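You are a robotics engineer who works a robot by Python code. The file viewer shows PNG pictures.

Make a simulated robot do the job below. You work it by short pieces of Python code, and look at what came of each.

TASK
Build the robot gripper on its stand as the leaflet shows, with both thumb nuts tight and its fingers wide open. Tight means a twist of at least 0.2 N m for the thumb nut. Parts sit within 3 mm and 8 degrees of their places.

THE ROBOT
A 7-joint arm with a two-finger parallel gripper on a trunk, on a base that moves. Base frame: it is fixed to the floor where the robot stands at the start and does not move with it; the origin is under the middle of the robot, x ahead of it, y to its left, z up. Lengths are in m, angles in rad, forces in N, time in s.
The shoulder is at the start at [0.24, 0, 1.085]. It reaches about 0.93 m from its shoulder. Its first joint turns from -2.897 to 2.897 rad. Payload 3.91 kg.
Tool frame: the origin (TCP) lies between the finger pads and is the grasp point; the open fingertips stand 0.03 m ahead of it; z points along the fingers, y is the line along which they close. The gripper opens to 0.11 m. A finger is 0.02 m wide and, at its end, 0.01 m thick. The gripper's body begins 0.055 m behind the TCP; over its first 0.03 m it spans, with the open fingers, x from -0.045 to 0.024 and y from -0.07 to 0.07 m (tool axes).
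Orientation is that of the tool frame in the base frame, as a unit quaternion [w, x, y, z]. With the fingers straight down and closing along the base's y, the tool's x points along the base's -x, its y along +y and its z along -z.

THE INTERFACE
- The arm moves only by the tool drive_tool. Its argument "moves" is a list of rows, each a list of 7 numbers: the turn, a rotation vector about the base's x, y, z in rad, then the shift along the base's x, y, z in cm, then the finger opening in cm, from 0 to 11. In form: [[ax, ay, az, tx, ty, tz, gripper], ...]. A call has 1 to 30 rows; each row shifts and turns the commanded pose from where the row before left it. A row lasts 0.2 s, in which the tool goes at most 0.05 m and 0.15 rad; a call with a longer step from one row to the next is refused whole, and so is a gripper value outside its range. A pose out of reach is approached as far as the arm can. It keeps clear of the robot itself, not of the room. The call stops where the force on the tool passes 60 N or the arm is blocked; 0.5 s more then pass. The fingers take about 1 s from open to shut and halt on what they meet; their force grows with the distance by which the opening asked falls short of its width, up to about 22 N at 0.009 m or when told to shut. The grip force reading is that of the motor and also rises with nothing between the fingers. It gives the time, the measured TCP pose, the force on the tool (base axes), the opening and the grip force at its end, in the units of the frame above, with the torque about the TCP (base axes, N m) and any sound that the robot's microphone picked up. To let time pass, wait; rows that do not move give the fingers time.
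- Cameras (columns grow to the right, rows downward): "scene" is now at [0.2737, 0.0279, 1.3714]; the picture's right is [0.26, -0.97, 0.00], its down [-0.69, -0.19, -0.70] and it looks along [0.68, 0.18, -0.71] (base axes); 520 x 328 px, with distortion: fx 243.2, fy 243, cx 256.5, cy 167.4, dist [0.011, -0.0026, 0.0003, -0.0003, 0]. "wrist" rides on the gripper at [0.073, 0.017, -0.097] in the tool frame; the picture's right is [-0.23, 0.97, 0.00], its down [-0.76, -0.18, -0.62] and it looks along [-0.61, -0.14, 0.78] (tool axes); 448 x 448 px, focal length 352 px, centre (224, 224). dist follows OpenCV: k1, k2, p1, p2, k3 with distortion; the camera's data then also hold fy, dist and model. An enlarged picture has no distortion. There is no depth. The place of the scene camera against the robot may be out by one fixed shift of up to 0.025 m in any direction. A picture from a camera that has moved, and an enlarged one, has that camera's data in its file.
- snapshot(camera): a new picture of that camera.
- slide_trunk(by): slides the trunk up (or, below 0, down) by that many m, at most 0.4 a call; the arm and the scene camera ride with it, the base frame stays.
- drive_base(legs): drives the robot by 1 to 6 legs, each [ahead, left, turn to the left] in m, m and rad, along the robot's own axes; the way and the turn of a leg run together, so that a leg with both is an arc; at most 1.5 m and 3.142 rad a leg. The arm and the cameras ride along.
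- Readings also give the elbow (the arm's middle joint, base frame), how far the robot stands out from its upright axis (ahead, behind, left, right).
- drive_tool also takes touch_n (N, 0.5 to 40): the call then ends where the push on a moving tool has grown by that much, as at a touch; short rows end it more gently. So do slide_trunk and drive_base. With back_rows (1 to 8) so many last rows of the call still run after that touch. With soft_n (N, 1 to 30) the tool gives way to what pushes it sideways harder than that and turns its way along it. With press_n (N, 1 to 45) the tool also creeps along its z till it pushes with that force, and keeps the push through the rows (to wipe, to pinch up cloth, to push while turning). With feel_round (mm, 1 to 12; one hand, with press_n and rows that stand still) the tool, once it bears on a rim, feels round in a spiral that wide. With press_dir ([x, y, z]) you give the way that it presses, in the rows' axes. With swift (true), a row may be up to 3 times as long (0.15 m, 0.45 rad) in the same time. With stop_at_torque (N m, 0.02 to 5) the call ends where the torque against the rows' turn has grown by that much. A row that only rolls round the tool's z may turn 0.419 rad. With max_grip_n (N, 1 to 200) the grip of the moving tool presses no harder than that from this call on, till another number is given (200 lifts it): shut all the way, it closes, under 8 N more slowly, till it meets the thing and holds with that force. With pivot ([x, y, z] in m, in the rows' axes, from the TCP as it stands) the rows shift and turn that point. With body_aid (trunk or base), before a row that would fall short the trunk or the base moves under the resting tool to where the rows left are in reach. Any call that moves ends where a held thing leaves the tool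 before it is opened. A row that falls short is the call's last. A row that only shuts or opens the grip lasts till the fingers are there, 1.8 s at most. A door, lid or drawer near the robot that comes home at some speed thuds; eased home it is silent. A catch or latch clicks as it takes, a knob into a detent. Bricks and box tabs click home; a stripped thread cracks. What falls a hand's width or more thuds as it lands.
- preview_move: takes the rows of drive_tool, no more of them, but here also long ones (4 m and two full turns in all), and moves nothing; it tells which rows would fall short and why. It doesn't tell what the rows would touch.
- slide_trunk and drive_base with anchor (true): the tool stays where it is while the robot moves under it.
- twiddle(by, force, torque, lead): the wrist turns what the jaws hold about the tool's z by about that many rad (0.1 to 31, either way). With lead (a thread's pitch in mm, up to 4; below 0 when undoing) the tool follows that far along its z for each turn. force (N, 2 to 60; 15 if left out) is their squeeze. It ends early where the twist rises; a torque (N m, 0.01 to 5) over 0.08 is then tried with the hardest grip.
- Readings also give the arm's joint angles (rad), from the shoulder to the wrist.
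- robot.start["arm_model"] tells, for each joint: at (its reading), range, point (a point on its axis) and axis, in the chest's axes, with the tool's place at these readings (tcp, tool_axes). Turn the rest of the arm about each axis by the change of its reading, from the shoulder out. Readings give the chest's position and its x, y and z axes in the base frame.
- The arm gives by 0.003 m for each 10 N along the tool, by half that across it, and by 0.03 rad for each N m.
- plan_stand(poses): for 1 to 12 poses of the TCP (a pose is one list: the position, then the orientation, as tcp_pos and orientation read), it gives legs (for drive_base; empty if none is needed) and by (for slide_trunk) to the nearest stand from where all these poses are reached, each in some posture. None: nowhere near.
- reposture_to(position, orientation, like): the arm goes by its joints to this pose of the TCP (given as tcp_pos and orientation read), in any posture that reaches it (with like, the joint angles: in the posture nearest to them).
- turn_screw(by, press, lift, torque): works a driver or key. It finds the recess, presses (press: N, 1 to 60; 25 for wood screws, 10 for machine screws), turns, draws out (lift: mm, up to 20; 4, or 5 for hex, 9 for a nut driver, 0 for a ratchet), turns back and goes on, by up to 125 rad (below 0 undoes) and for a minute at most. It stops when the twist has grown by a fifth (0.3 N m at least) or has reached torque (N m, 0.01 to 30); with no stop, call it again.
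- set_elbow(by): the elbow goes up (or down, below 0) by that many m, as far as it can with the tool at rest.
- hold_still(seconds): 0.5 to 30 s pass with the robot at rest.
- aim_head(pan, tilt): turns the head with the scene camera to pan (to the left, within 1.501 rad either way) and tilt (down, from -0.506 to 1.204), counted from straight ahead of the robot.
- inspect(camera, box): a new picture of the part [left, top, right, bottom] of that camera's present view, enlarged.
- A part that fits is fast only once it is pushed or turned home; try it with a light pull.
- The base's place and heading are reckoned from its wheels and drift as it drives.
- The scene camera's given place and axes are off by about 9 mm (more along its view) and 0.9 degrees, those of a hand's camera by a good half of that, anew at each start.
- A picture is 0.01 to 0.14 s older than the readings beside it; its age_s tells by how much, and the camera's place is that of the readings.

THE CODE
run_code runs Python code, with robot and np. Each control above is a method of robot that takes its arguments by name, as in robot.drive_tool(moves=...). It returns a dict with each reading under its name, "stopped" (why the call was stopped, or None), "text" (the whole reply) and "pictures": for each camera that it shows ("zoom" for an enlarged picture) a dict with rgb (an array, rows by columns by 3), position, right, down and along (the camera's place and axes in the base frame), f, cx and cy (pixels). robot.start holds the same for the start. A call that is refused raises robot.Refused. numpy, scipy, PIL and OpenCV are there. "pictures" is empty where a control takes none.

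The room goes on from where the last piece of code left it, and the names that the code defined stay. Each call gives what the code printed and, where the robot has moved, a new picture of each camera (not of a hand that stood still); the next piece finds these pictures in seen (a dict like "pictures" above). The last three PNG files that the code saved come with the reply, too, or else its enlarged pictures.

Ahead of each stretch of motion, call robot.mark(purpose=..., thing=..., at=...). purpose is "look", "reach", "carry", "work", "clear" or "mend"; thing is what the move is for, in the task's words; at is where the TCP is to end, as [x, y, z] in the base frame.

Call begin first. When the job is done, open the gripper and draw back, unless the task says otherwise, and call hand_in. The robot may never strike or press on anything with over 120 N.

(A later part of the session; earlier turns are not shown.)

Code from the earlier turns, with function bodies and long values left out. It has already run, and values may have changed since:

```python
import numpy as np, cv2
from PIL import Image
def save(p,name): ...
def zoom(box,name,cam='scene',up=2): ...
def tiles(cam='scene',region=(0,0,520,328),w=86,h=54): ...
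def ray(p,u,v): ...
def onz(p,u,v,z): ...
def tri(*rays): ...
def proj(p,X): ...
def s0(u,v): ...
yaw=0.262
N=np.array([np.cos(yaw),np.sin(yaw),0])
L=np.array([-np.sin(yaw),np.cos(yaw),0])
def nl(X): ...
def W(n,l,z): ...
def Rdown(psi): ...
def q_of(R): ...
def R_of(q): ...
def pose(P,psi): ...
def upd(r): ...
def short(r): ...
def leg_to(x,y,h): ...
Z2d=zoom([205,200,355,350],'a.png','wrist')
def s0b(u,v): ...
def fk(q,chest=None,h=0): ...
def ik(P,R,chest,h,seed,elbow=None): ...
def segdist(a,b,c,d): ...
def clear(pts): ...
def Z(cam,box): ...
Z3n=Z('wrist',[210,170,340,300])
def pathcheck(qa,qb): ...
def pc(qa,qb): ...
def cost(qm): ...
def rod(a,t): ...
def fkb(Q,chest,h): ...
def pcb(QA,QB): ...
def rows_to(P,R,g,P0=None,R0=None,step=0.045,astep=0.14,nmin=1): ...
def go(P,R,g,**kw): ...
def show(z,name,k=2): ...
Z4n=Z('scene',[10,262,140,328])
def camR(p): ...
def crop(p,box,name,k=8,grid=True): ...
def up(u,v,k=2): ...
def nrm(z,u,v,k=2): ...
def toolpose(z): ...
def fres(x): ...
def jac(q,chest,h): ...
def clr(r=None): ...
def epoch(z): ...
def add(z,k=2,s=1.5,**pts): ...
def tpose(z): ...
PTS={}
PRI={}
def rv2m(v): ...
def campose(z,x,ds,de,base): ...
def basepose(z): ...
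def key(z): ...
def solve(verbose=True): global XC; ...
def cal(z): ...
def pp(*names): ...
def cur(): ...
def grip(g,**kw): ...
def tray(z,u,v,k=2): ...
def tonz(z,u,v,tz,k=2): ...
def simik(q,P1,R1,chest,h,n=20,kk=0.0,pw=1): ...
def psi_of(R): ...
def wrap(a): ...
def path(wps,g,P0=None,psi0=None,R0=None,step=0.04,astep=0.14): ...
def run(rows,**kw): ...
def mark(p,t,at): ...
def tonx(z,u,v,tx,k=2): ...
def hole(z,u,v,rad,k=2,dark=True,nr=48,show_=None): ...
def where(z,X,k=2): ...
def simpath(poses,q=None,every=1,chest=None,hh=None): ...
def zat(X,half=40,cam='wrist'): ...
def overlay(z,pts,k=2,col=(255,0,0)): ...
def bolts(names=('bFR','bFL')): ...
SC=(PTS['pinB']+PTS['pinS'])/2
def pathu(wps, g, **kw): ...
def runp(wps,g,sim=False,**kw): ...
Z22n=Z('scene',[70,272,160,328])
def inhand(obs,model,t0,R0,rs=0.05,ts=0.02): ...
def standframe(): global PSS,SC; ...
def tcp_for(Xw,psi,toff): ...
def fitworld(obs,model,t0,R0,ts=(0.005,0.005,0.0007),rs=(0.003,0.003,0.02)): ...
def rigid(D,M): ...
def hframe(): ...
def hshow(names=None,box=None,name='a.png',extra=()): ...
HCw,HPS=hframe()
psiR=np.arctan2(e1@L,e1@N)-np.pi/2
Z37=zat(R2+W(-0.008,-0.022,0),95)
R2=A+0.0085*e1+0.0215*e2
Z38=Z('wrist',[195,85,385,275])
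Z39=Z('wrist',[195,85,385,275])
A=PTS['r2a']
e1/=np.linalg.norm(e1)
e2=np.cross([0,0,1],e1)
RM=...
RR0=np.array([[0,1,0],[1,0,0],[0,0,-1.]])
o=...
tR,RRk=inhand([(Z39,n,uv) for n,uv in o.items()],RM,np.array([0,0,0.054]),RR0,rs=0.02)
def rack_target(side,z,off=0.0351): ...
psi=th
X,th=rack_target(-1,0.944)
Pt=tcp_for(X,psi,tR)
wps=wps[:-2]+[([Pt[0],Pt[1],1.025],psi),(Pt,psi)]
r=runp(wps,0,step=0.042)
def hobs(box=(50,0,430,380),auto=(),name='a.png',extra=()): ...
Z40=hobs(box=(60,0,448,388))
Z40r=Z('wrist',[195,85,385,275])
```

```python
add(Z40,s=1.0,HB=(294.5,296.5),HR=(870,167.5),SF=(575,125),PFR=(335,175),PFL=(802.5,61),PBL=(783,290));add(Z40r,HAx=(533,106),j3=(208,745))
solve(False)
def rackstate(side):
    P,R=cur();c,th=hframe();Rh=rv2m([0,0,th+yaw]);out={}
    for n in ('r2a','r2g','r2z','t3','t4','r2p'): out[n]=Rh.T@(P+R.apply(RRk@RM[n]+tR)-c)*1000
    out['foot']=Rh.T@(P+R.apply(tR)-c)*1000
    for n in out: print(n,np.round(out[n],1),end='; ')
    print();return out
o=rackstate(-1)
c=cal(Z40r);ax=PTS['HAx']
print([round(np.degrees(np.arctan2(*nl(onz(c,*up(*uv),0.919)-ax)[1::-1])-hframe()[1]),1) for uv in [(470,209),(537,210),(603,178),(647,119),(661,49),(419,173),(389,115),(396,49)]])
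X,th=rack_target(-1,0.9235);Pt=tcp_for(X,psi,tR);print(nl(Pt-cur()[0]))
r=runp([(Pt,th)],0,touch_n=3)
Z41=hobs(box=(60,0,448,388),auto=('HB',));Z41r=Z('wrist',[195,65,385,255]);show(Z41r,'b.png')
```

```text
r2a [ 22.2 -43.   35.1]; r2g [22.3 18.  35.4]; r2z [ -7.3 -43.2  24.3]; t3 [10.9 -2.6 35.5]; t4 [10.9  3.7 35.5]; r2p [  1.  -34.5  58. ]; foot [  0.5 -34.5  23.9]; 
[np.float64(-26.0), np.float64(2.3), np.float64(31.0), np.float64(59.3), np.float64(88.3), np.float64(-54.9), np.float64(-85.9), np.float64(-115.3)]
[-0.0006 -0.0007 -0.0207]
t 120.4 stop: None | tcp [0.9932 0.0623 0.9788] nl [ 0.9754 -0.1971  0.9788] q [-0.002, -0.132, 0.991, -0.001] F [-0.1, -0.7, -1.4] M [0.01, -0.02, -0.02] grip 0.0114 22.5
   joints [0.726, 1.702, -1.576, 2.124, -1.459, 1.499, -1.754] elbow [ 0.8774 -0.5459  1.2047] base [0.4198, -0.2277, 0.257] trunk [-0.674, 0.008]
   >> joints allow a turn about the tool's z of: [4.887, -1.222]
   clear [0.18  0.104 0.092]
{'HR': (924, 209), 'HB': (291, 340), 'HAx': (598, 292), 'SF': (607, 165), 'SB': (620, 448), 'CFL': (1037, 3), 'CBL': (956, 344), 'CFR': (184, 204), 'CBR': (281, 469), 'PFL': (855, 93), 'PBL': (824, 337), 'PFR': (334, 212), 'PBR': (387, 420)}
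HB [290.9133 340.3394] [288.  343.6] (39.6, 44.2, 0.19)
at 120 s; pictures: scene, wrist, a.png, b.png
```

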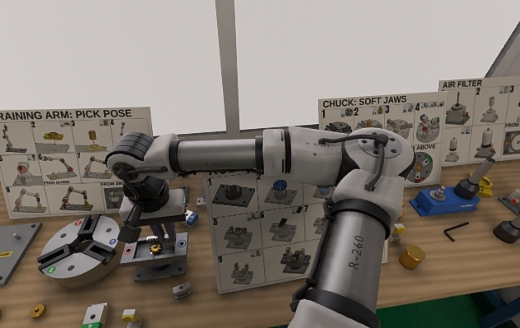

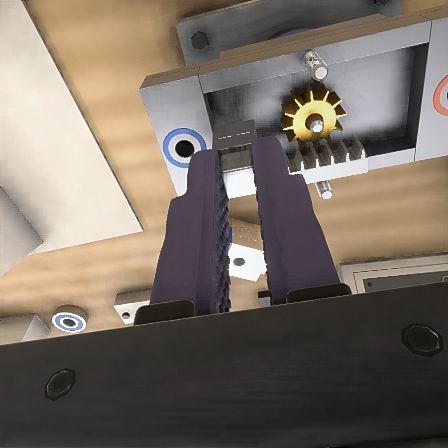

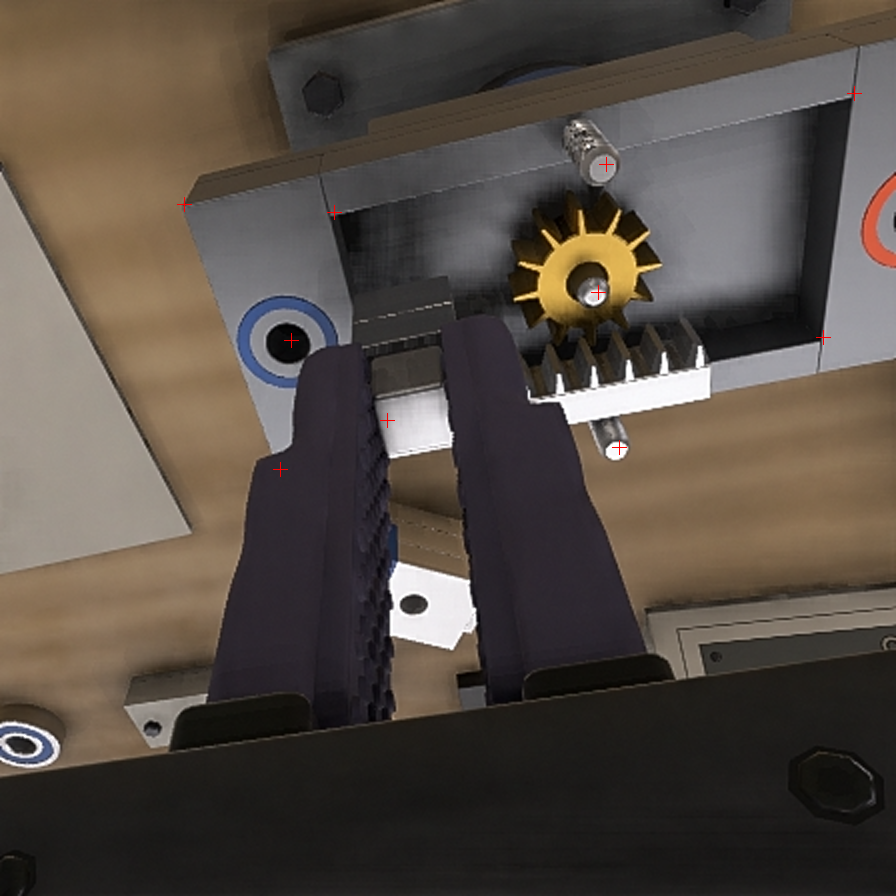

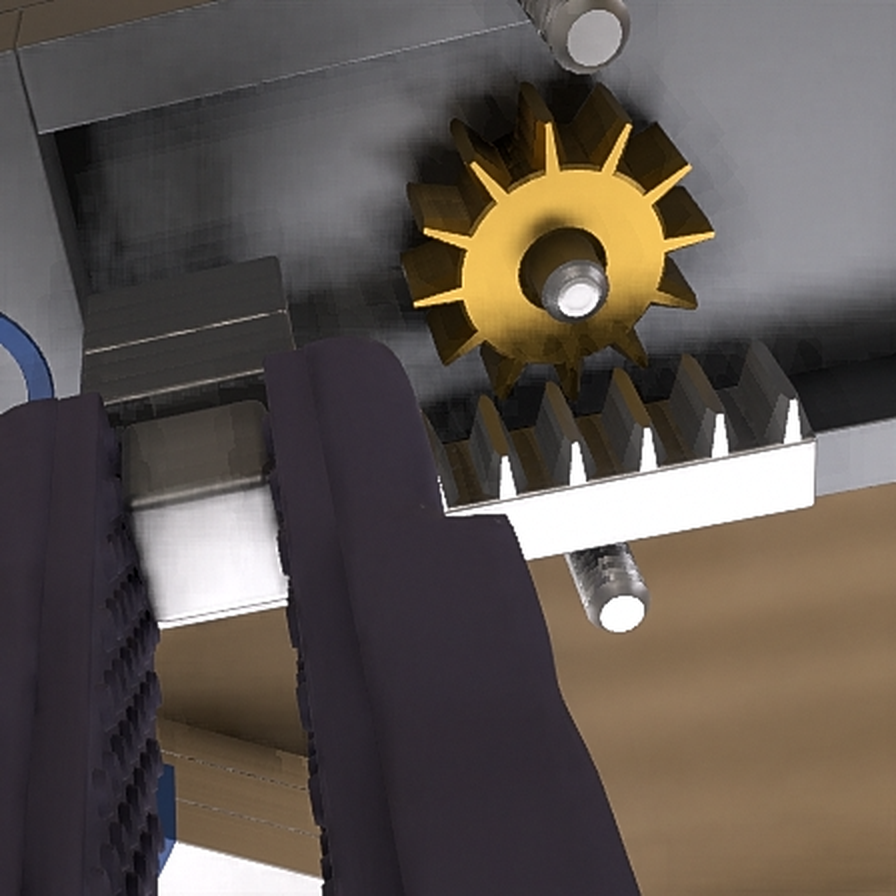

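```python
add(Z41,s=1.0,PFR=(334,214),PFL=(853,97),PBL=(820,340));add(Z41r,HAx=(578,297),SF=(594,38),SB=(622,613))
solve(False);o=rackstate(-1);c,th=hframe();Rh=rv2m([0,0,th+yaw])
d=Rh@np.array([-0.2-o['foot'][0],-35.0-o['foot'][1],0])/1000;dps=float((o['r2g'][0]-o['r2a'][0])/61);print(nl(d),dps)
dz=o['foot'][2]/10
r=run([[0,0,dps,float(d[0]*100),float(d[1]*100),float(-dz+0.15),0],[0,0,0,0,0,-1.5,0]],touch_n=5)
Z42r=Z('wrist',[195,65,385,255]);show(Z42r,'b.png')
```

```text
r2a [ 20.9 -43.   15.3]; r2g [20.5 18.1 15.6]; r2z [ -8.6 -43.3   4.5]; t3 [ 9.3 -2.6 15.7]; t4 [ 9.2  3.6 15.7]; r2p [ -0.3 -34.6  38.2]; foot [ -0.8 -34.6   4.2]; 
[ 0.0006 -0.0004  0.    ] -0.006772984929148699
t 121.5 stop: stopped in row 2: the force on the tool changed by as much as was asked; the commanded pose now lies on the row's line, as far along as the tool got | tcp [0.9925 0.0627 0.9756] nl [ 0.9749 -0.1965  0.9756] q [-0.002, -0.128, 0.992, -0.001] F [0.9, 0.6, -0.8] M [0.01, 0.01, 0.04] grip 0.0114 21.6
   joints [0.726, 1.698, -1.585, 2.124, -1.464, 1.494, -1.747] elbow [ 0.8772 -0.5434  1.2075] base [0.4198, -0.2276, 0.257] trunk [-0.673, 0.009]
   >> joints allow a turn about the tool's z of: [4.887, -1.222]
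   >> stopped in row 2: the force on the tool changed by as much as was asked; the commanded pose now lies on the row's line, as far along as the tool got
   clear [0.179 0.102 0.091]
at 122 s; pictures: scene, wrist, b.png
```

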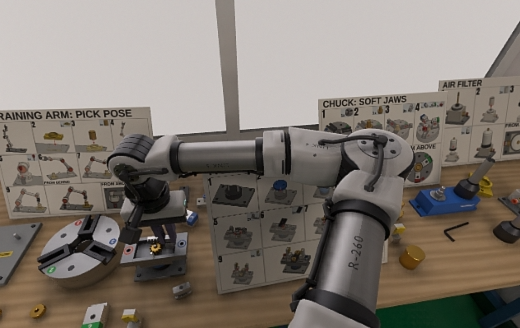

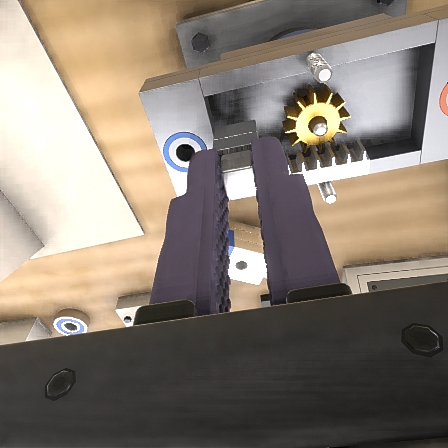

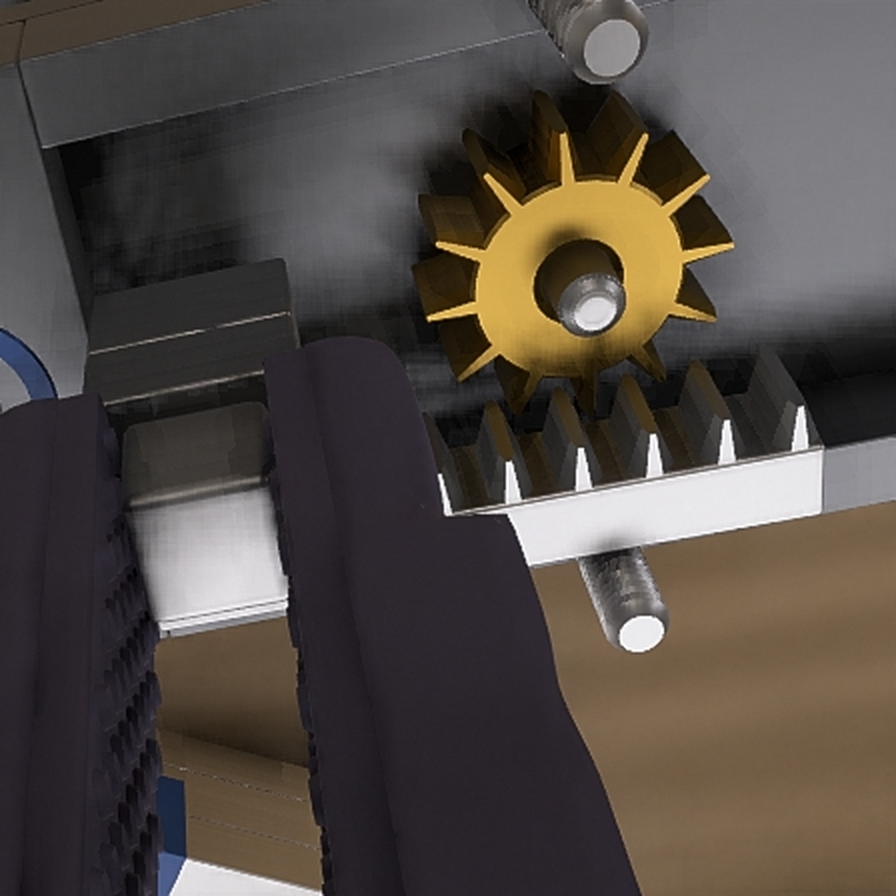

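```python
Z42=hobs(box=(60,0,448,388),auto=('HB',))
add(Z42r,HAx=(595,313),SF=(611,48),SB=(641,634),PFR=(43,148));solve(False)
o=dict(r2g=(821,513),r2h=(821,446),t6=(801,407),t5=(728,420),t4=(655,434),t3=(582,448),t2=(509,461),r2d=(90,354),r2z=(92,297),r2p=(209,552))
tR2,RR2=inhand([(Z42r,n,uv) for n,uv in o.items()],RM,tR,RRk,rs=0.05)
tR0,RRk0=tR,RRk;tR,RRk=tR2,RR2;o=rackstate(-1)
Za=Z('wrist',[190,105,270,185]);Zb=Z('wrist',[300,120,380,200]);Zc=zat([HCw[0],HCw[1]-0.02,0.925],43,'scene')
Image.fromarray(np.hstack([cv2.resize(z['rgb'],None,fx=2,fy=2,interpolation=cv2.INTER_CUBIC) for z in (Za,Zb)])).save('b.png');show(Zc,'c.png')
```

```text
{'HR': (937, 214), 'HB': (292, 352), 'HAx': (604, 302), 'SF': (612, 174), 'SB': (627, 459), 'CFL': (1053, 4), 'CBL': (969, 351), 'CFR': (182, 216), 'CBR': (283, 482), 'PFL': (865, 98), 'PBL': (834, 345), 'PFR': (335, 223), 'PBR': (390, 432)}
HB [291.522  352.5132] [288.9 352.1] (39.9, 43.4, 0.26)
inhand t [-0.0005  0.0005  0.0539] rot [-0.0162 -0.0116  0.0031] res [-0.6  0.5  0.9  0.8  0.7 -0.5 -0.4  0.  -0.8 -0.2 -0.6 -0.6  0.3 -0.4
 -0.3 -0.3  0.3  0.6  0.3  0.3]
r2a [ 21.1 -43.4  11.3]; r2g [21.3 17.7 12.6]; r2z [ -8.4 -43.2   0.1]; t3 [ 9.8 -3.  12.2]; t4 [ 9.9  3.3 12.3]; r2p [ -0.4 -35.2  34.1]; foot [ -0.5 -34.6   0. ];
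at 122 s; pictures: a.png, b.png, c.png
```

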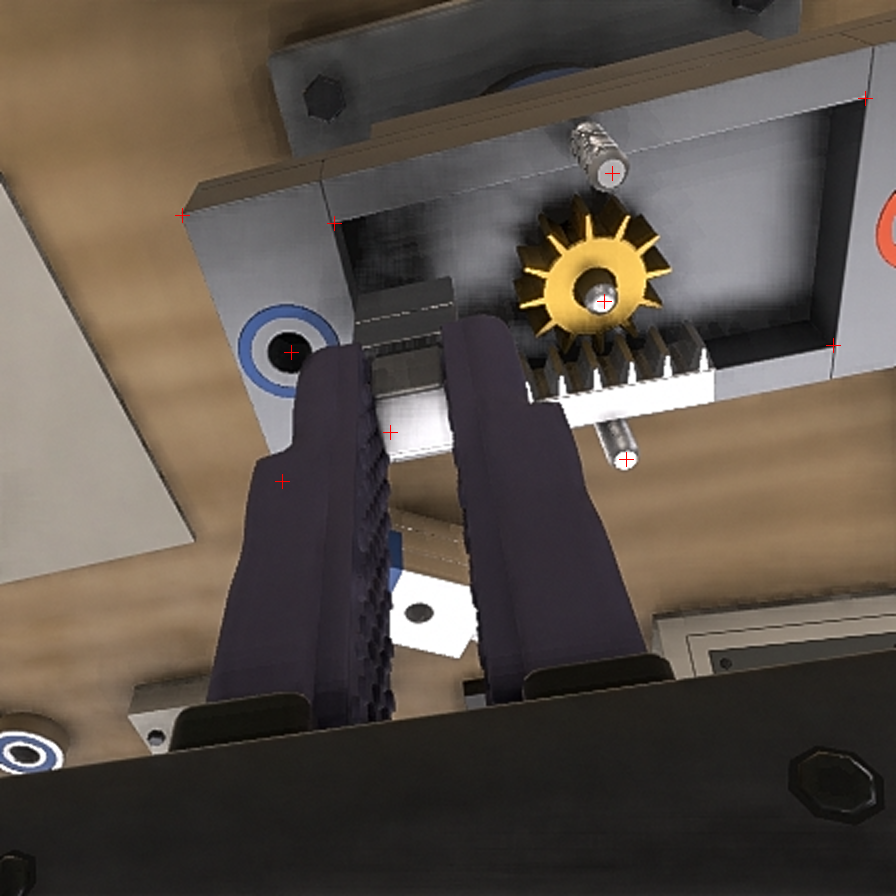

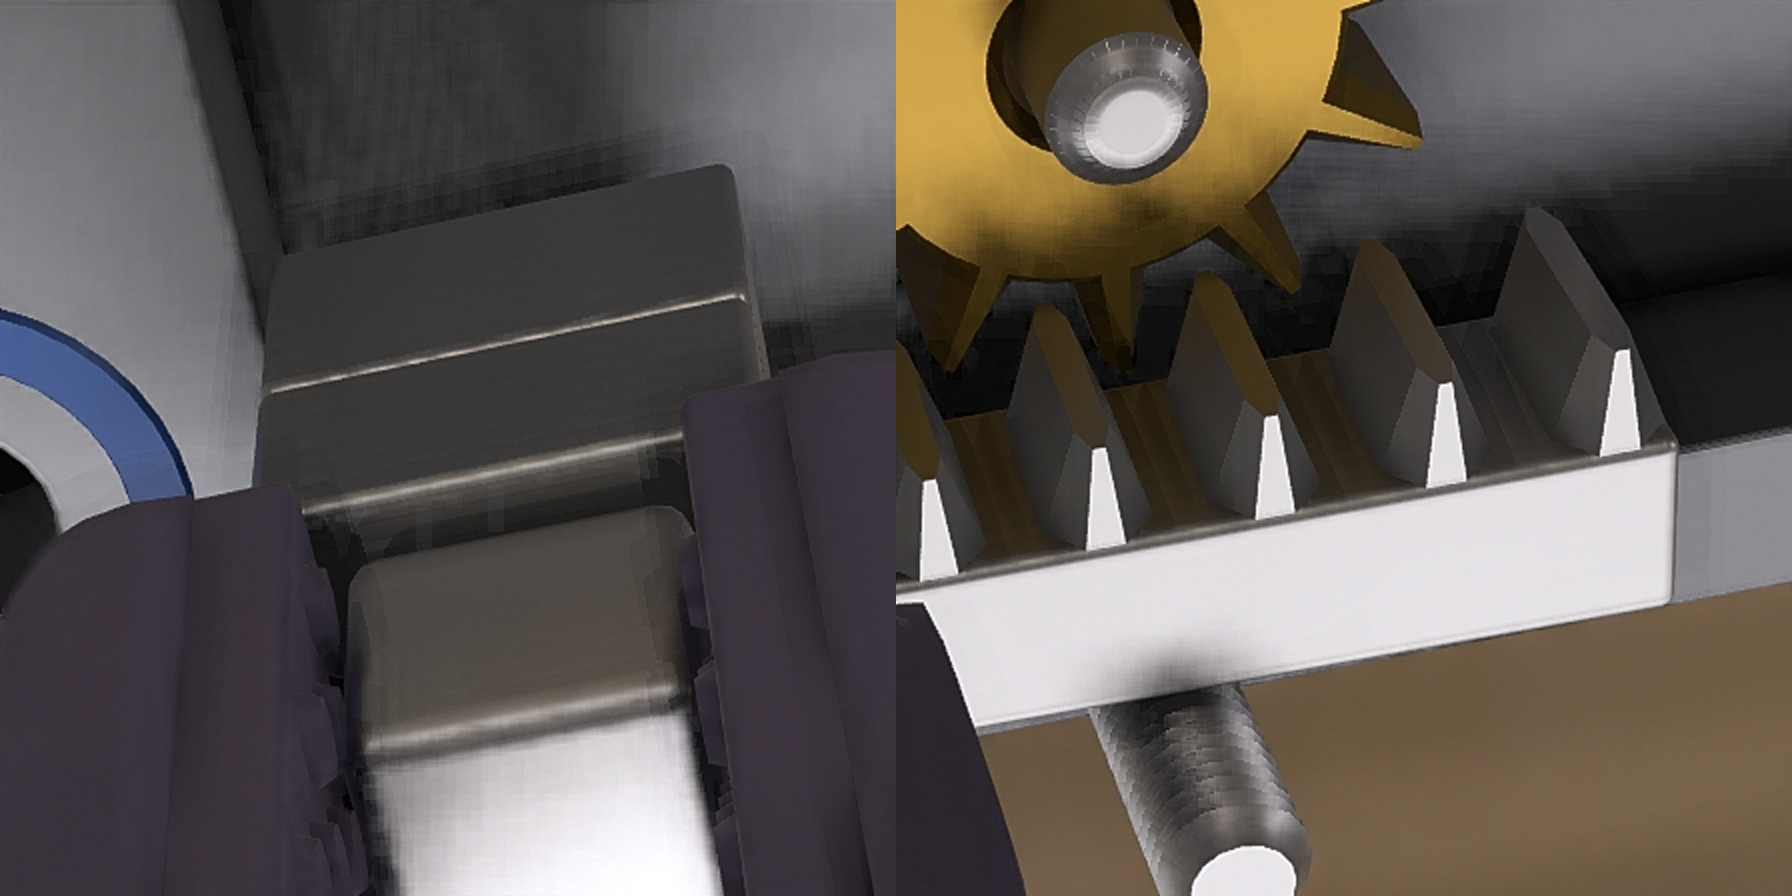

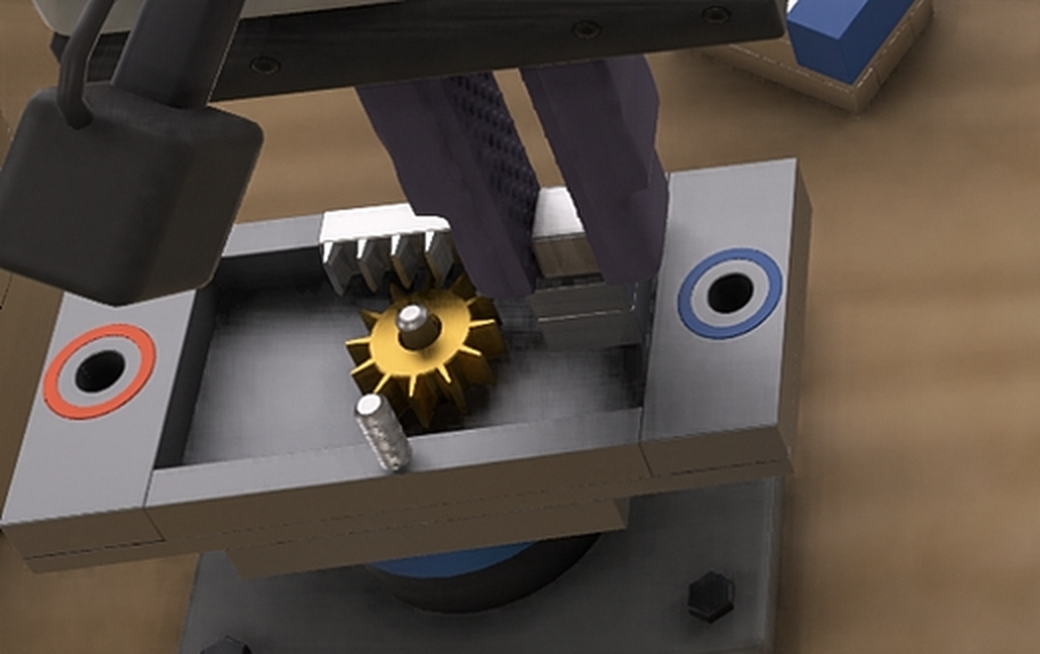

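```python
d=Rh@np.array([-0.3,0.2,0])/1000
r=run([[0,0,0.004,float(d[0]*100),float(d[1]*100),0,0],[0,0,0,0,0,-0.3,0],[0,0,0,0,0,-1.1,0]],touch_n=5)
Z43r=Z('wrist',[195,65,385,255]);show(Z43r,'b.png')
```

```text
t 123.3 stop: stopped in row 3: the force on the tool changed by as much as was asked; the commanded pose now lies on the row's line, as far along as the tool got | tcp [0.9939 0.0635 0.9616] nl [ 0.9764 -0.1961  0.9616] q [-0.001, -0.128, 0.992, 0.0] F [-0.8, 0.3, 1.0] M [-0.01, 0.03, 0.01] grip 0.0114 22.6
   joints [0.724, 1.684, -1.611, 2.126, -1.492, 1.478, -1.744] elbow [ 0.8791 -0.5457  1.1973] base [0.4198, -0.2277, 0.257] trunk [-0.674, 0.009]
   >> joints allow a turn about the tool's z of: [4.887, -1.222]
   >> stopped in row 3: the force on the tool changed by as much as was asked; the commanded pose now lies on the row's line, as far along as the tool got
   clear [0.175 0.095 0.092]
at 123 s; pictures: scene, wrist, b.png
```

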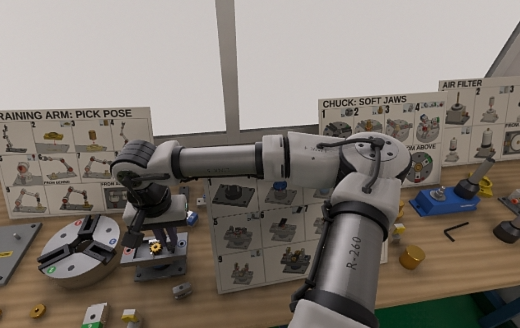

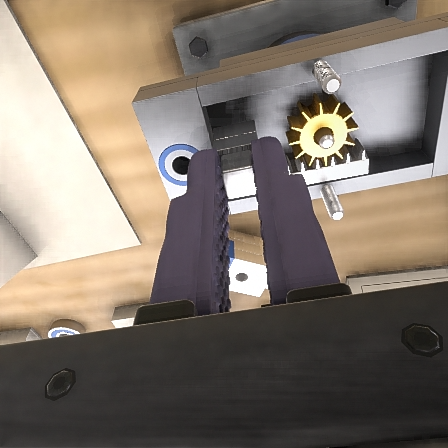

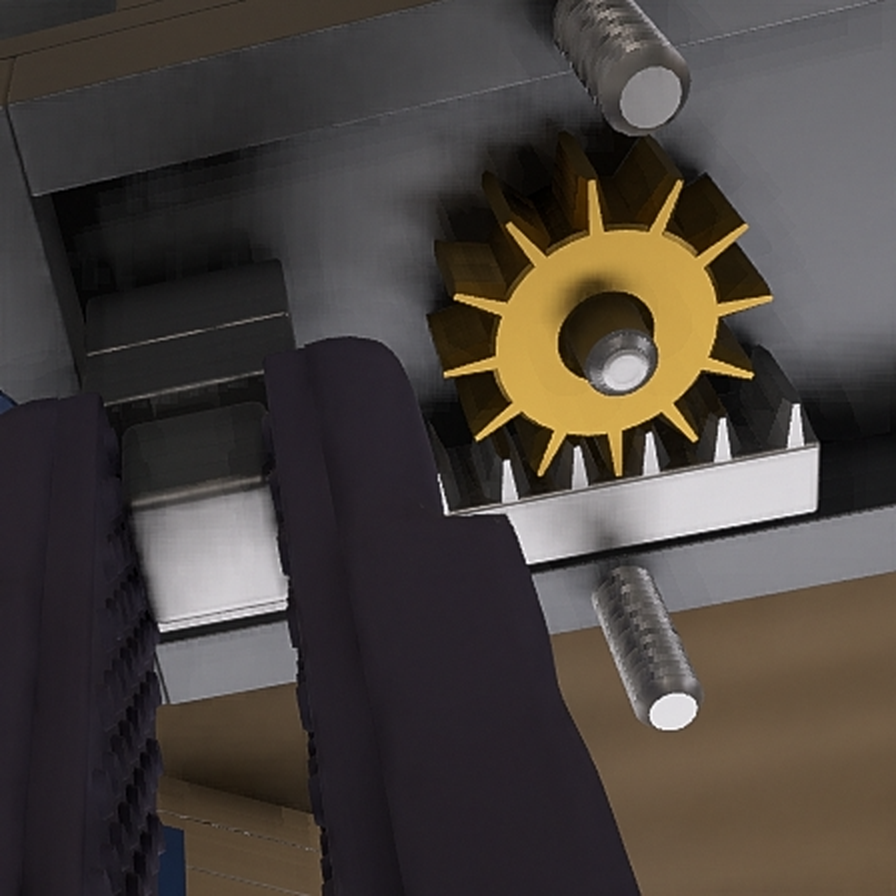

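```python
mark('clear','rack (right)',[Pt[0],Pt[1],1.02])
r=grip(2.2)
add(Z3n,r1a=(803,187),r1g=(561,246),r1p=(798,312),nutL=(438,431),nutR=(114,467));add(Z4n,r1a=(53,527),r1g=(322,468),r1p=(72,398),nutL=(560,236),nutR=(886,213));add(Z22n,nutL=(261,330),nutR=(755,295))
add(Z2d,r1a=(788,141),r1g=(559,194),r1p=(785,263),nutL=(438,361),nutR=(129,394))
PRI['r1a']=PRI['r1g']=(0.8616,0.0005);PRI['r1p']=(0.8841,0.0005)
solve(False);pp('r1a','r1g','r1p','nutL','nutR')
d=nl(PTS['r1g']-PTS['r1a']);psiL=np.arctan2(d[1],d[0])+np.pi/2;print(np.degrees(psiL))
R1=PTS['r1p'].copy()
P,R=cur()
# rack x -> tool -y here (camera on the bar's side)
wps=[([P[0],P[1],1.015],psi),(W(0.95,-0.10,1.05),0),(W(0.89,0.12,1.04),0),([R1[0],R1[1],0.965],psiL)]
rows=runp(wps,2.4,sim=2,step=0.045)
```

```text
t 124.0 stop: None | tcp [0.9939 0.0635 0.9616] nl [ 0.9764 -0.1961  0.9616] q [-0.002, -0.128, 0.992, 0.0] F [-0.1, -0.2, 0.3] M [0.01, 0.03, -0.02] grip 0.0224 0.0
   joints [0.724, 1.684, -1.611, 2.126, -1.492, 1.478, -1.744] elbow [ 0.8791 -0.5457  1.1973] base [0.4198, -0.2277, 0.257] trunk [-0.674, 0.009]
   >> mean force: [-0.04, 0.21, 0.17]
   >> joints allow a turn about the tool's z of: [4.887, -1.222]
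r1a [0.8466 0.27   0.8617] [1.1 0.9 0.4]
r1g [0.851  0.2086 0.8618] [1.  0.8 0.4]
r1p [0.8679 0.2629 0.8849] [1.1 0.8 0.5]
nutL [0.9046 0.1687 0.8636] [0.9 0.7 0.7]
nutR [0.8974 0.0792 0.8637] [0.8 0.7 0.7]
4.090582354453302
[ 0.73  1.73 -1.52  2.12 -1.4   1.53 -1.76] el [ 0.87 -0.54  1.22] tcp [ 0.976 -0.198  1.004] [0.189 0.123 0.091] cam 0.186
[ 0.57  1.8  -1.45  2.06 -1.31  1.57 -1.64] el [ 0.9  -0.49  1.24] tcp [ 0.959 -0.135  1.046] [0.183 0.163 0.156] cam 0.253
[ 0.33  1.81 -1.48  1.97 -1.31  1.56 -1.5 ] el [ 0.93 -0.41  1.25] tcp [ 0.936 -0.052  1.049] [0.168 0.168 0.242] cam 0.328
[ 0.09  1.81 -1.52  1.83 -1.32  1.56 -1.4 ] el [ 0.94 -0.33  1.25] tcp [0.912 0.03  1.046] [0.16  0.16  0.327] cam 0.406
[-0.15  1.79 -1.56  1.63 -1.35  1.57 -1.37] el [ 0.93 -0.25  1.24] tcp [0.891 0.113 1.041] [0.163 0.163 0.411] cam 0.485
[-0.38  1.74 -1.62  1.37 -1.4   1.56 -1.42] el [ 0.91 -0.17  1.22] tcp [0.877 0.193 1.014] [0.2  0.2  0.49] cam 0.554
[-0.61  1.65 -1.67  1.06 -1.45  1.52 -1.56] el [ 0.86 -0.1   1.18] tcp [0.868 0.263 0.965] [0.259 0.259 0.559] cam 0.608
13 every row is in reach
at 124 s; pictures: scene, wrist
```

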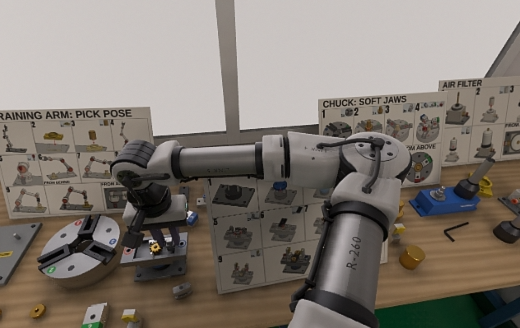

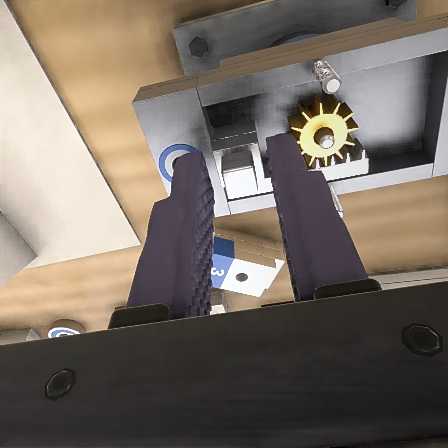

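```python
mark('reach','rack (left)',[R1[0],R1[1],0.903])
wps[-1]=([R1[0],R1[1],0.94],psiL)
r=runp(wps,2.4,step=0.045)
Z44=zat(R1+W(-0.008,-0.022,-0.015),90);Image.fromarray(overlay(Z44,[PTS[n] for n in ('r1a','r1g','r1p')])).save('a.png')
```

```text
t 127.2 stop: None | tcp [0.7689 0.4771 0.9415] nl [0.8662 0.2617 0.9415] q [-0.001, -0.167, 0.986, -0.001] F [-0.9, 0.1, 0.5] M [0.01, 0.01, 0.02] grip 0.0236 0.1
   joints [-0.613, 1.635, -1.723, 1.061, -1.44, 1.473, -1.559] elbow [ 0.862  -0.0989  1.1766] base [0.4198, -0.2277, 0.257] trunk [-0.674, 0.009]
   >> joints allow a turn about the tool's z of: [4.538, -1.396]
   clear [0.257 0.257 0.556]
at 127 s; pictures: scene, wrist, a.png
```

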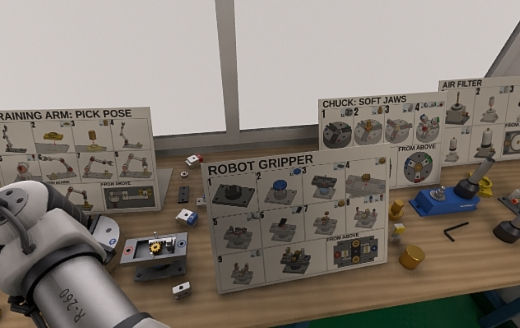

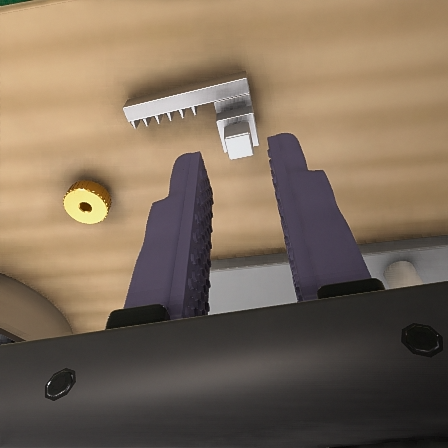

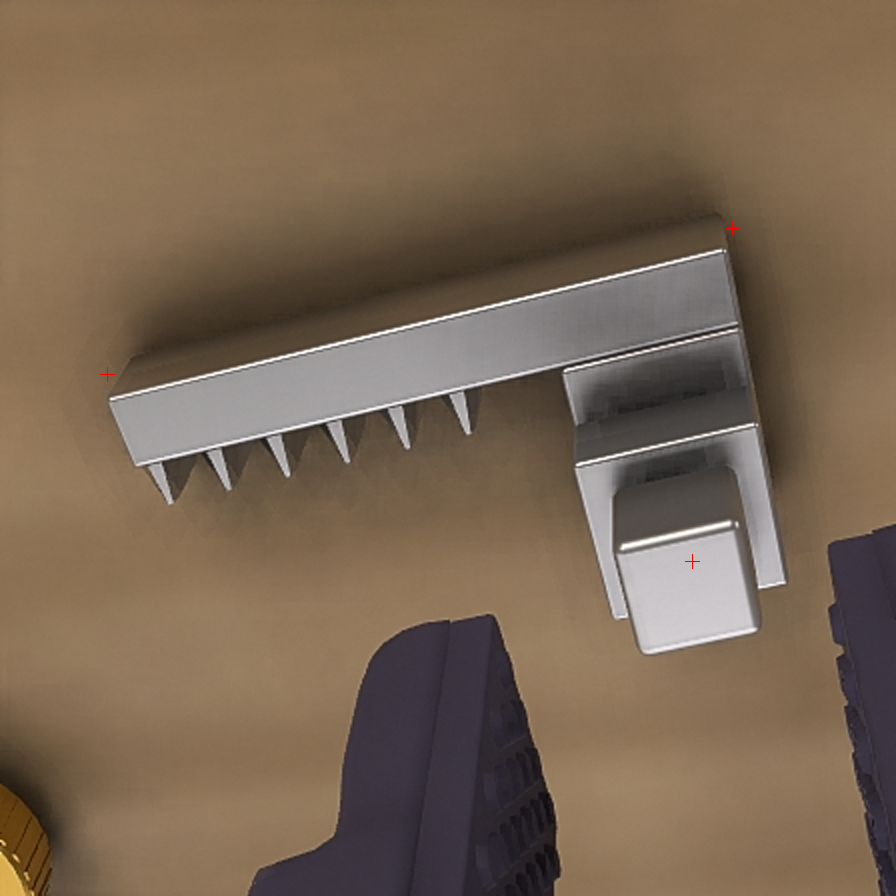

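```python
o=dict(r2a=(724,251),r2g=(111,399),r2h=(137,465),r2b=(756,426),r2c=(786,583),r2p=(689,589),t1=(470,434),t2=(408,448),t3=(348,462),t4=(288,476),t5=(229,490),t6=(170,503))
tw,Rw=fitworld([(Z44,n,uv) for n,uv in o.items()],RM,np.array([R1[0],R1[1],0.85]),rv2m([0,0,yaw+psiL-np.pi/2]),ts=(0.005,0.005,0.0007),rs=(0.002,0.002,0.05))
ax=nl(Rw[:,0]);psiL=np.arctan2(ax[1],ax[0])+np.pi/2;print(nl(tw),np.degrees(psiL))
Z44n=Z('wrist',[48,162,128,242]);Z44s=zat([SC[0],SC[1],0.915],43,'scene')
r=runp([([tw[0],tw[1],0.92],psiL),([tw[0],tw[1],tw[2]+0.0528],psiL)],2.2,step=0.03,touch_n=3)
r=grip(0)
if 0.008<r['grip_width']<0.0125:
    mark('carry','rack (left)',[SC[0],SC[1],0.96])
    r=run([[0,0,0,0,0,0.4,0],[0,0,0,0,0,1.0,0],[0,0,0,0,0,2.0,0],[0,0,0,0,0,3.0,0]])
Z45=Z('wrist',[85,60,285,260]);show(Z45,'a.png');show(Z44n,'b.png');show(Z44s,'c.png')
```

```text
fit shift [ 0.0026 -0.0007  0.0005] rot [-0.0006 -0.0003  0.0053] res [ 0.3  0.5 -1.3 -0.4  0.5  1.5 -0.3 -0.3  0.2 -0.2 -0.6  0.3 -0.5  0.2
  0.2  0.1  0.1 -0.1  0.3 -0.4  0.3 -0.8  0.7 -0.5]
[0.8705 0.2622 0.8505] 4.392025642552932
t 129.2 stop: None | tcp [0.7738 0.4777 0.9016] nl [0.8711 0.261  0.9016] q [0.0, -0.167, 0.986, 0.003] F [0.1, -0.5, -0.8] M [-0.01, 0.01, 0.01] grip 0.0215 0.1
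   joints [-0.613, 1.583, -1.751, 1.045, -1.471, 1.415, -1.569] elbow [ 0.8647 -0.0971  1.1589] base [0.4198, -0.2277, 0.257] trunk [-0.674, 0.009]
   >> joints allow a turn about the tool's z of: [4.538, -1.396]
   clear [0.251 0.251 0.556]
t 130.3 stop: None | tcp [0.7738 0.4777 0.9021] nl [0.8711 0.261  0.9021] q [0.0, -0.167, 0.986, 0.003] F [-0.9, 0.1, 1.1] M [-0.04, -0.02, -0.01] grip 0.0114 22.5
   joints [-0.613, 1.583, -1.749, 1.045, -1.471, 1.415, -1.569] elbow [ 0.8647 -0.0971  1.1589] base [0.4198, -0.2277, 0.257] trunk [-0.674, 0.009]
   >> mean force: [0.07, 0.23, 1.06]
   >> joints allow a turn about the tool's z of: [4.538, -1.396]
t 131.6 stop: None | tcp [0.7745 0.4799 0.9654] nl [0.8724 0.2629 0.9654] q [0.0, -0.167, 0.986, 0.003] F [0.4, 0.4, -1.4] M [0.04, -0.01, 0.02] grip 0.0114 22.2
   joints [-0.606, 1.669, -1.7, 1.054, -1.424, 1.499, -1.571] elbow [ 0.8664 -0.0993  1.1909] base [0.4198, -0.2277, 0.257] trunk [-0.674, 0.009]
   >> joints allow a turn about the tool's z of: [4.712, -1.396]
   clear [0.26  0.26  0.558]
at 132 s; pictures: scene, wrist, a.png, b.png, c.png
```

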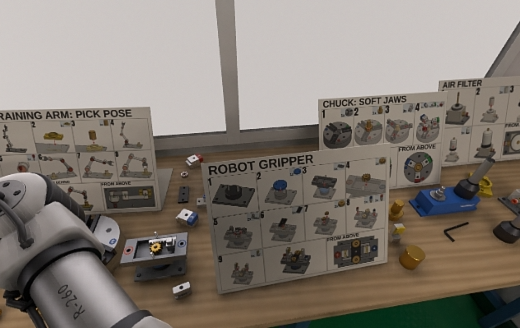

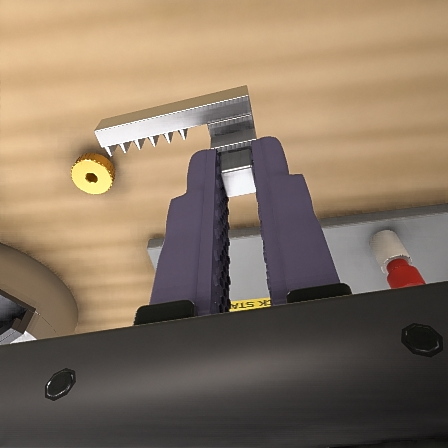

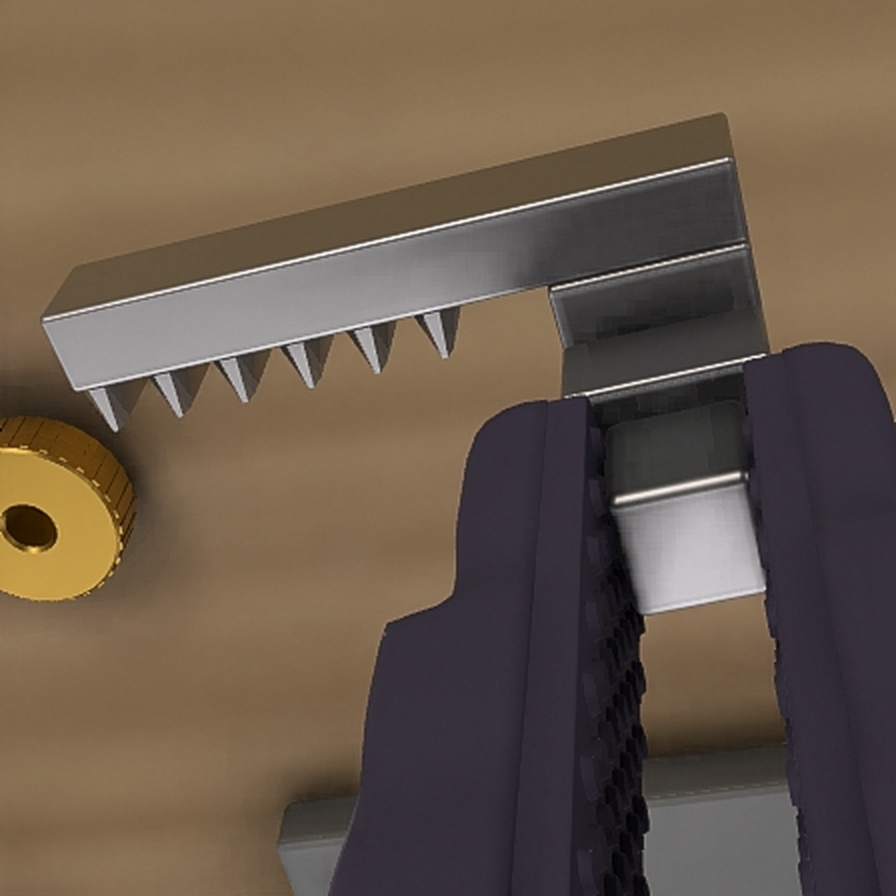

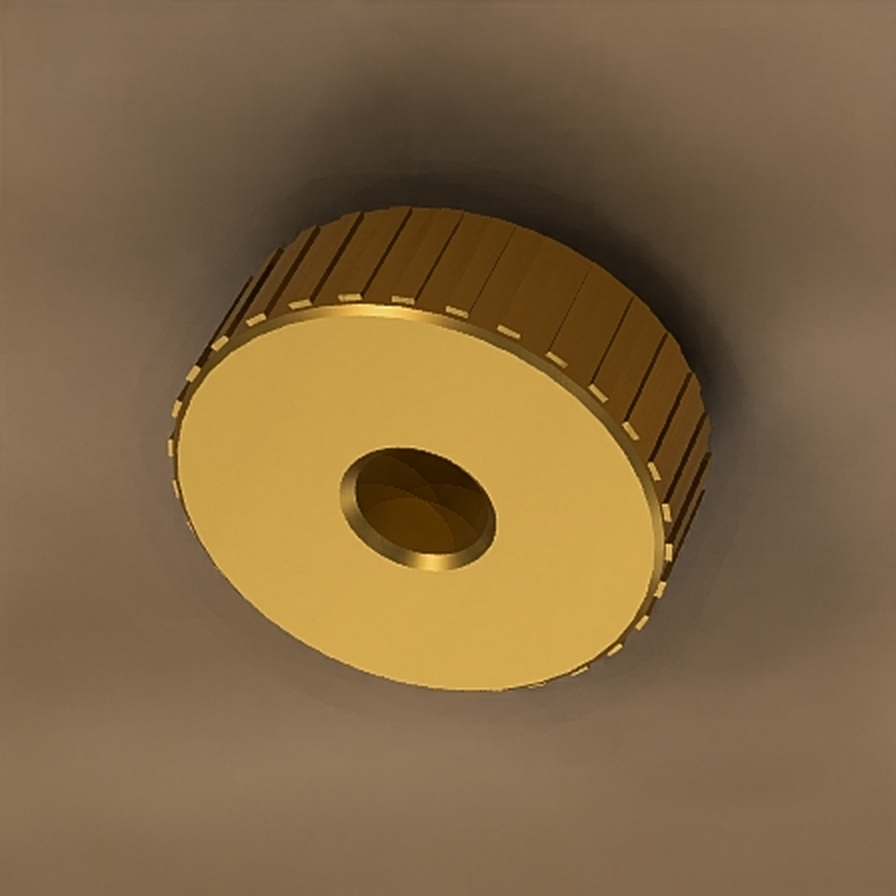

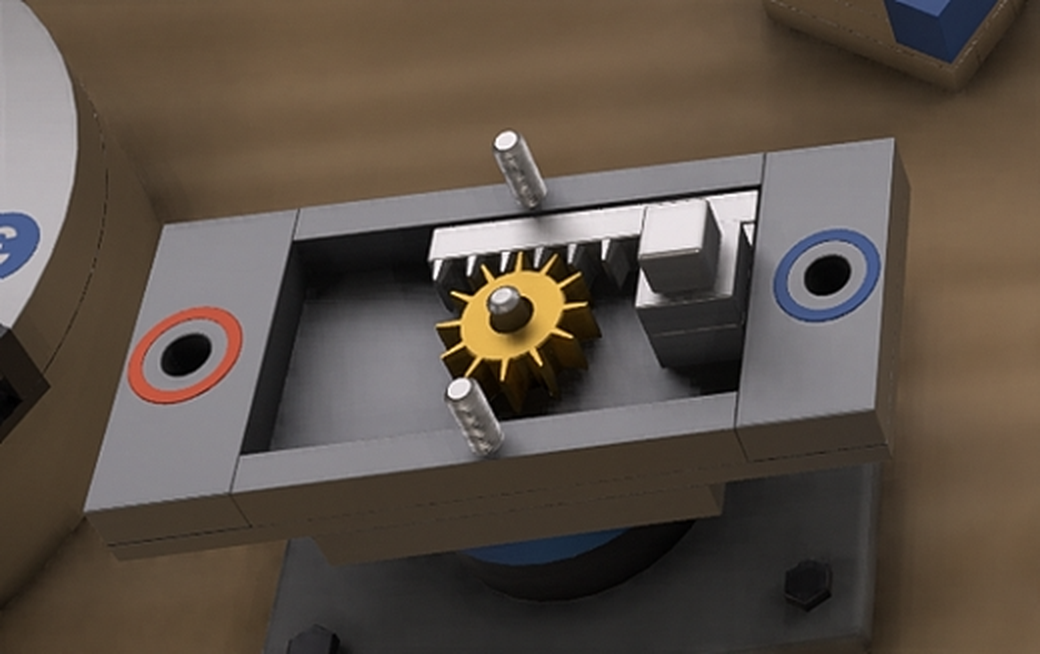

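```python
add(Z44n,s=2.5,nutL=(417,509));add(Z45,nutL=(29,528));add(Z44,r1a=(724,251),r1g=(111,399),r1p=(689,589))
o=dict(r2a=(733,159),r2g=(44,320),r2h=(76,390),r2b=(767,355),r2p=(692,545),t1=(445,358),t2=(378,373),t3=(311,388),t4=(246,402),t5=(180,417),t6=(115,431))
tR,RRk=inhand([(Z45,n,uv) for n,uv in o.items()],RM,np.array([0,0,0.0525]),np.array([[0,-1,0],[-1,0,0],[0,0,-1.]]),rs=0.01)
X,th=rack_target(1,0.944,0.0346);psi=th;X=X+0.0005*N;Pt=tcp_for(X,psi,tR)
wps=[(W(0.875,0.22,1.02),psiL),(W(0.91,0.05,1.05),0.03),([Pt[0],Pt[1]+0.01,1.03],psi),(Pt,psi)]
rows=runp(wps,0,sim=3,step=0.042)
r=runp(wps,0,step=0.042)
Z46=hobs(box=(0,0,388,388));Z46r=Z('wrist',[85,60,285,260]);show(Z46r,'b.png')
```

```text
inhand t [0.001  0.0001 0.0516] rot [ 0.0054 -0.0086 -0.0011] res [-0.7  0.3 -1.7 -0.6  0.6  2.1  0.4  0.5 -0.4  0.1  0.7 -0.2  0.3 -0.3
  0.4 -0.5 -0.3 -0.2  0.2 -0.7  0.6 -0.6]
[-0.54  1.72 -1.67  1.16 -1.4   1.54 -1.54] el [ 0.88 -0.12  1.21] tcp [0.873 0.242 0.999] [0.243 0.243 0.539] cam 0.592
[-0.22  1.79 -1.57  1.55 -1.35  1.57 -1.43] el [ 0.92 -0.22  1.24] tcp [0.888 0.138 1.042] [0.174 0.174 0.436] cam 0.503
[ 0.11  1.8  -1.5   1.83 -1.33  1.58 -1.44] el [ 0.94 -0.34  1.24] tcp [0.919 0.025 1.05 ] [0.157 0.157 0.321] cam 0.398
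[ 0.4   1.77 -1.47  1.94 -1.35  1.59 -1.6 ] el [ 0.93 -0.44  1.23] tcp [ 0.97  -0.08   1.041] [0.158 0.15  0.209] cam 0.286
[ 0.53  1.71 -1.54  2.02 -1.43  1.53 -1.65] el [ 0.91 -0.48  1.21] tcp [ 0.978 -0.128  0.996] [0.153 0.12  0.161] cam 0.231
12 every row is in reach
t 134.5 stop: None | tcp [0.9775 0.1312 0.9971] nl [ 0.9781 -0.1265  0.9971] q [-0.001, -0.132, 0.991, -0.001] F [0.1, 0.0, -1.3] M [0.01, -0.04, -0.01] grip 0.0114 22.3
   joints [0.531, 1.74, -1.562, 2.018, -1.412, 1.506, -1.663] elbow [ 0.9113 -0.4812  1.2193] base [0.4198, -0.2277, 0.257] trunk [-0.674, 0.009]
   >> joints allow a turn about the tool's z of: [4.712, -1.222]
   clear [0.16  0.123 0.161]
{'HR': (657, 242), 'HB': (138, 355), 'HAx': (381, 314), 'SF': (325, 211), 'SB': (412, 449), 'CFL': (698, 72), 'CBL': (720, 358), 'CFR': (17, 239), 'CBR': (157, 468), 'PFL': (567, 147), 'PBL': (603, 352), 'PFR': (148, 246), 'PBR': (240, 425)}
at 135 s; pictures: scene, wrist, a.png, b.png
```

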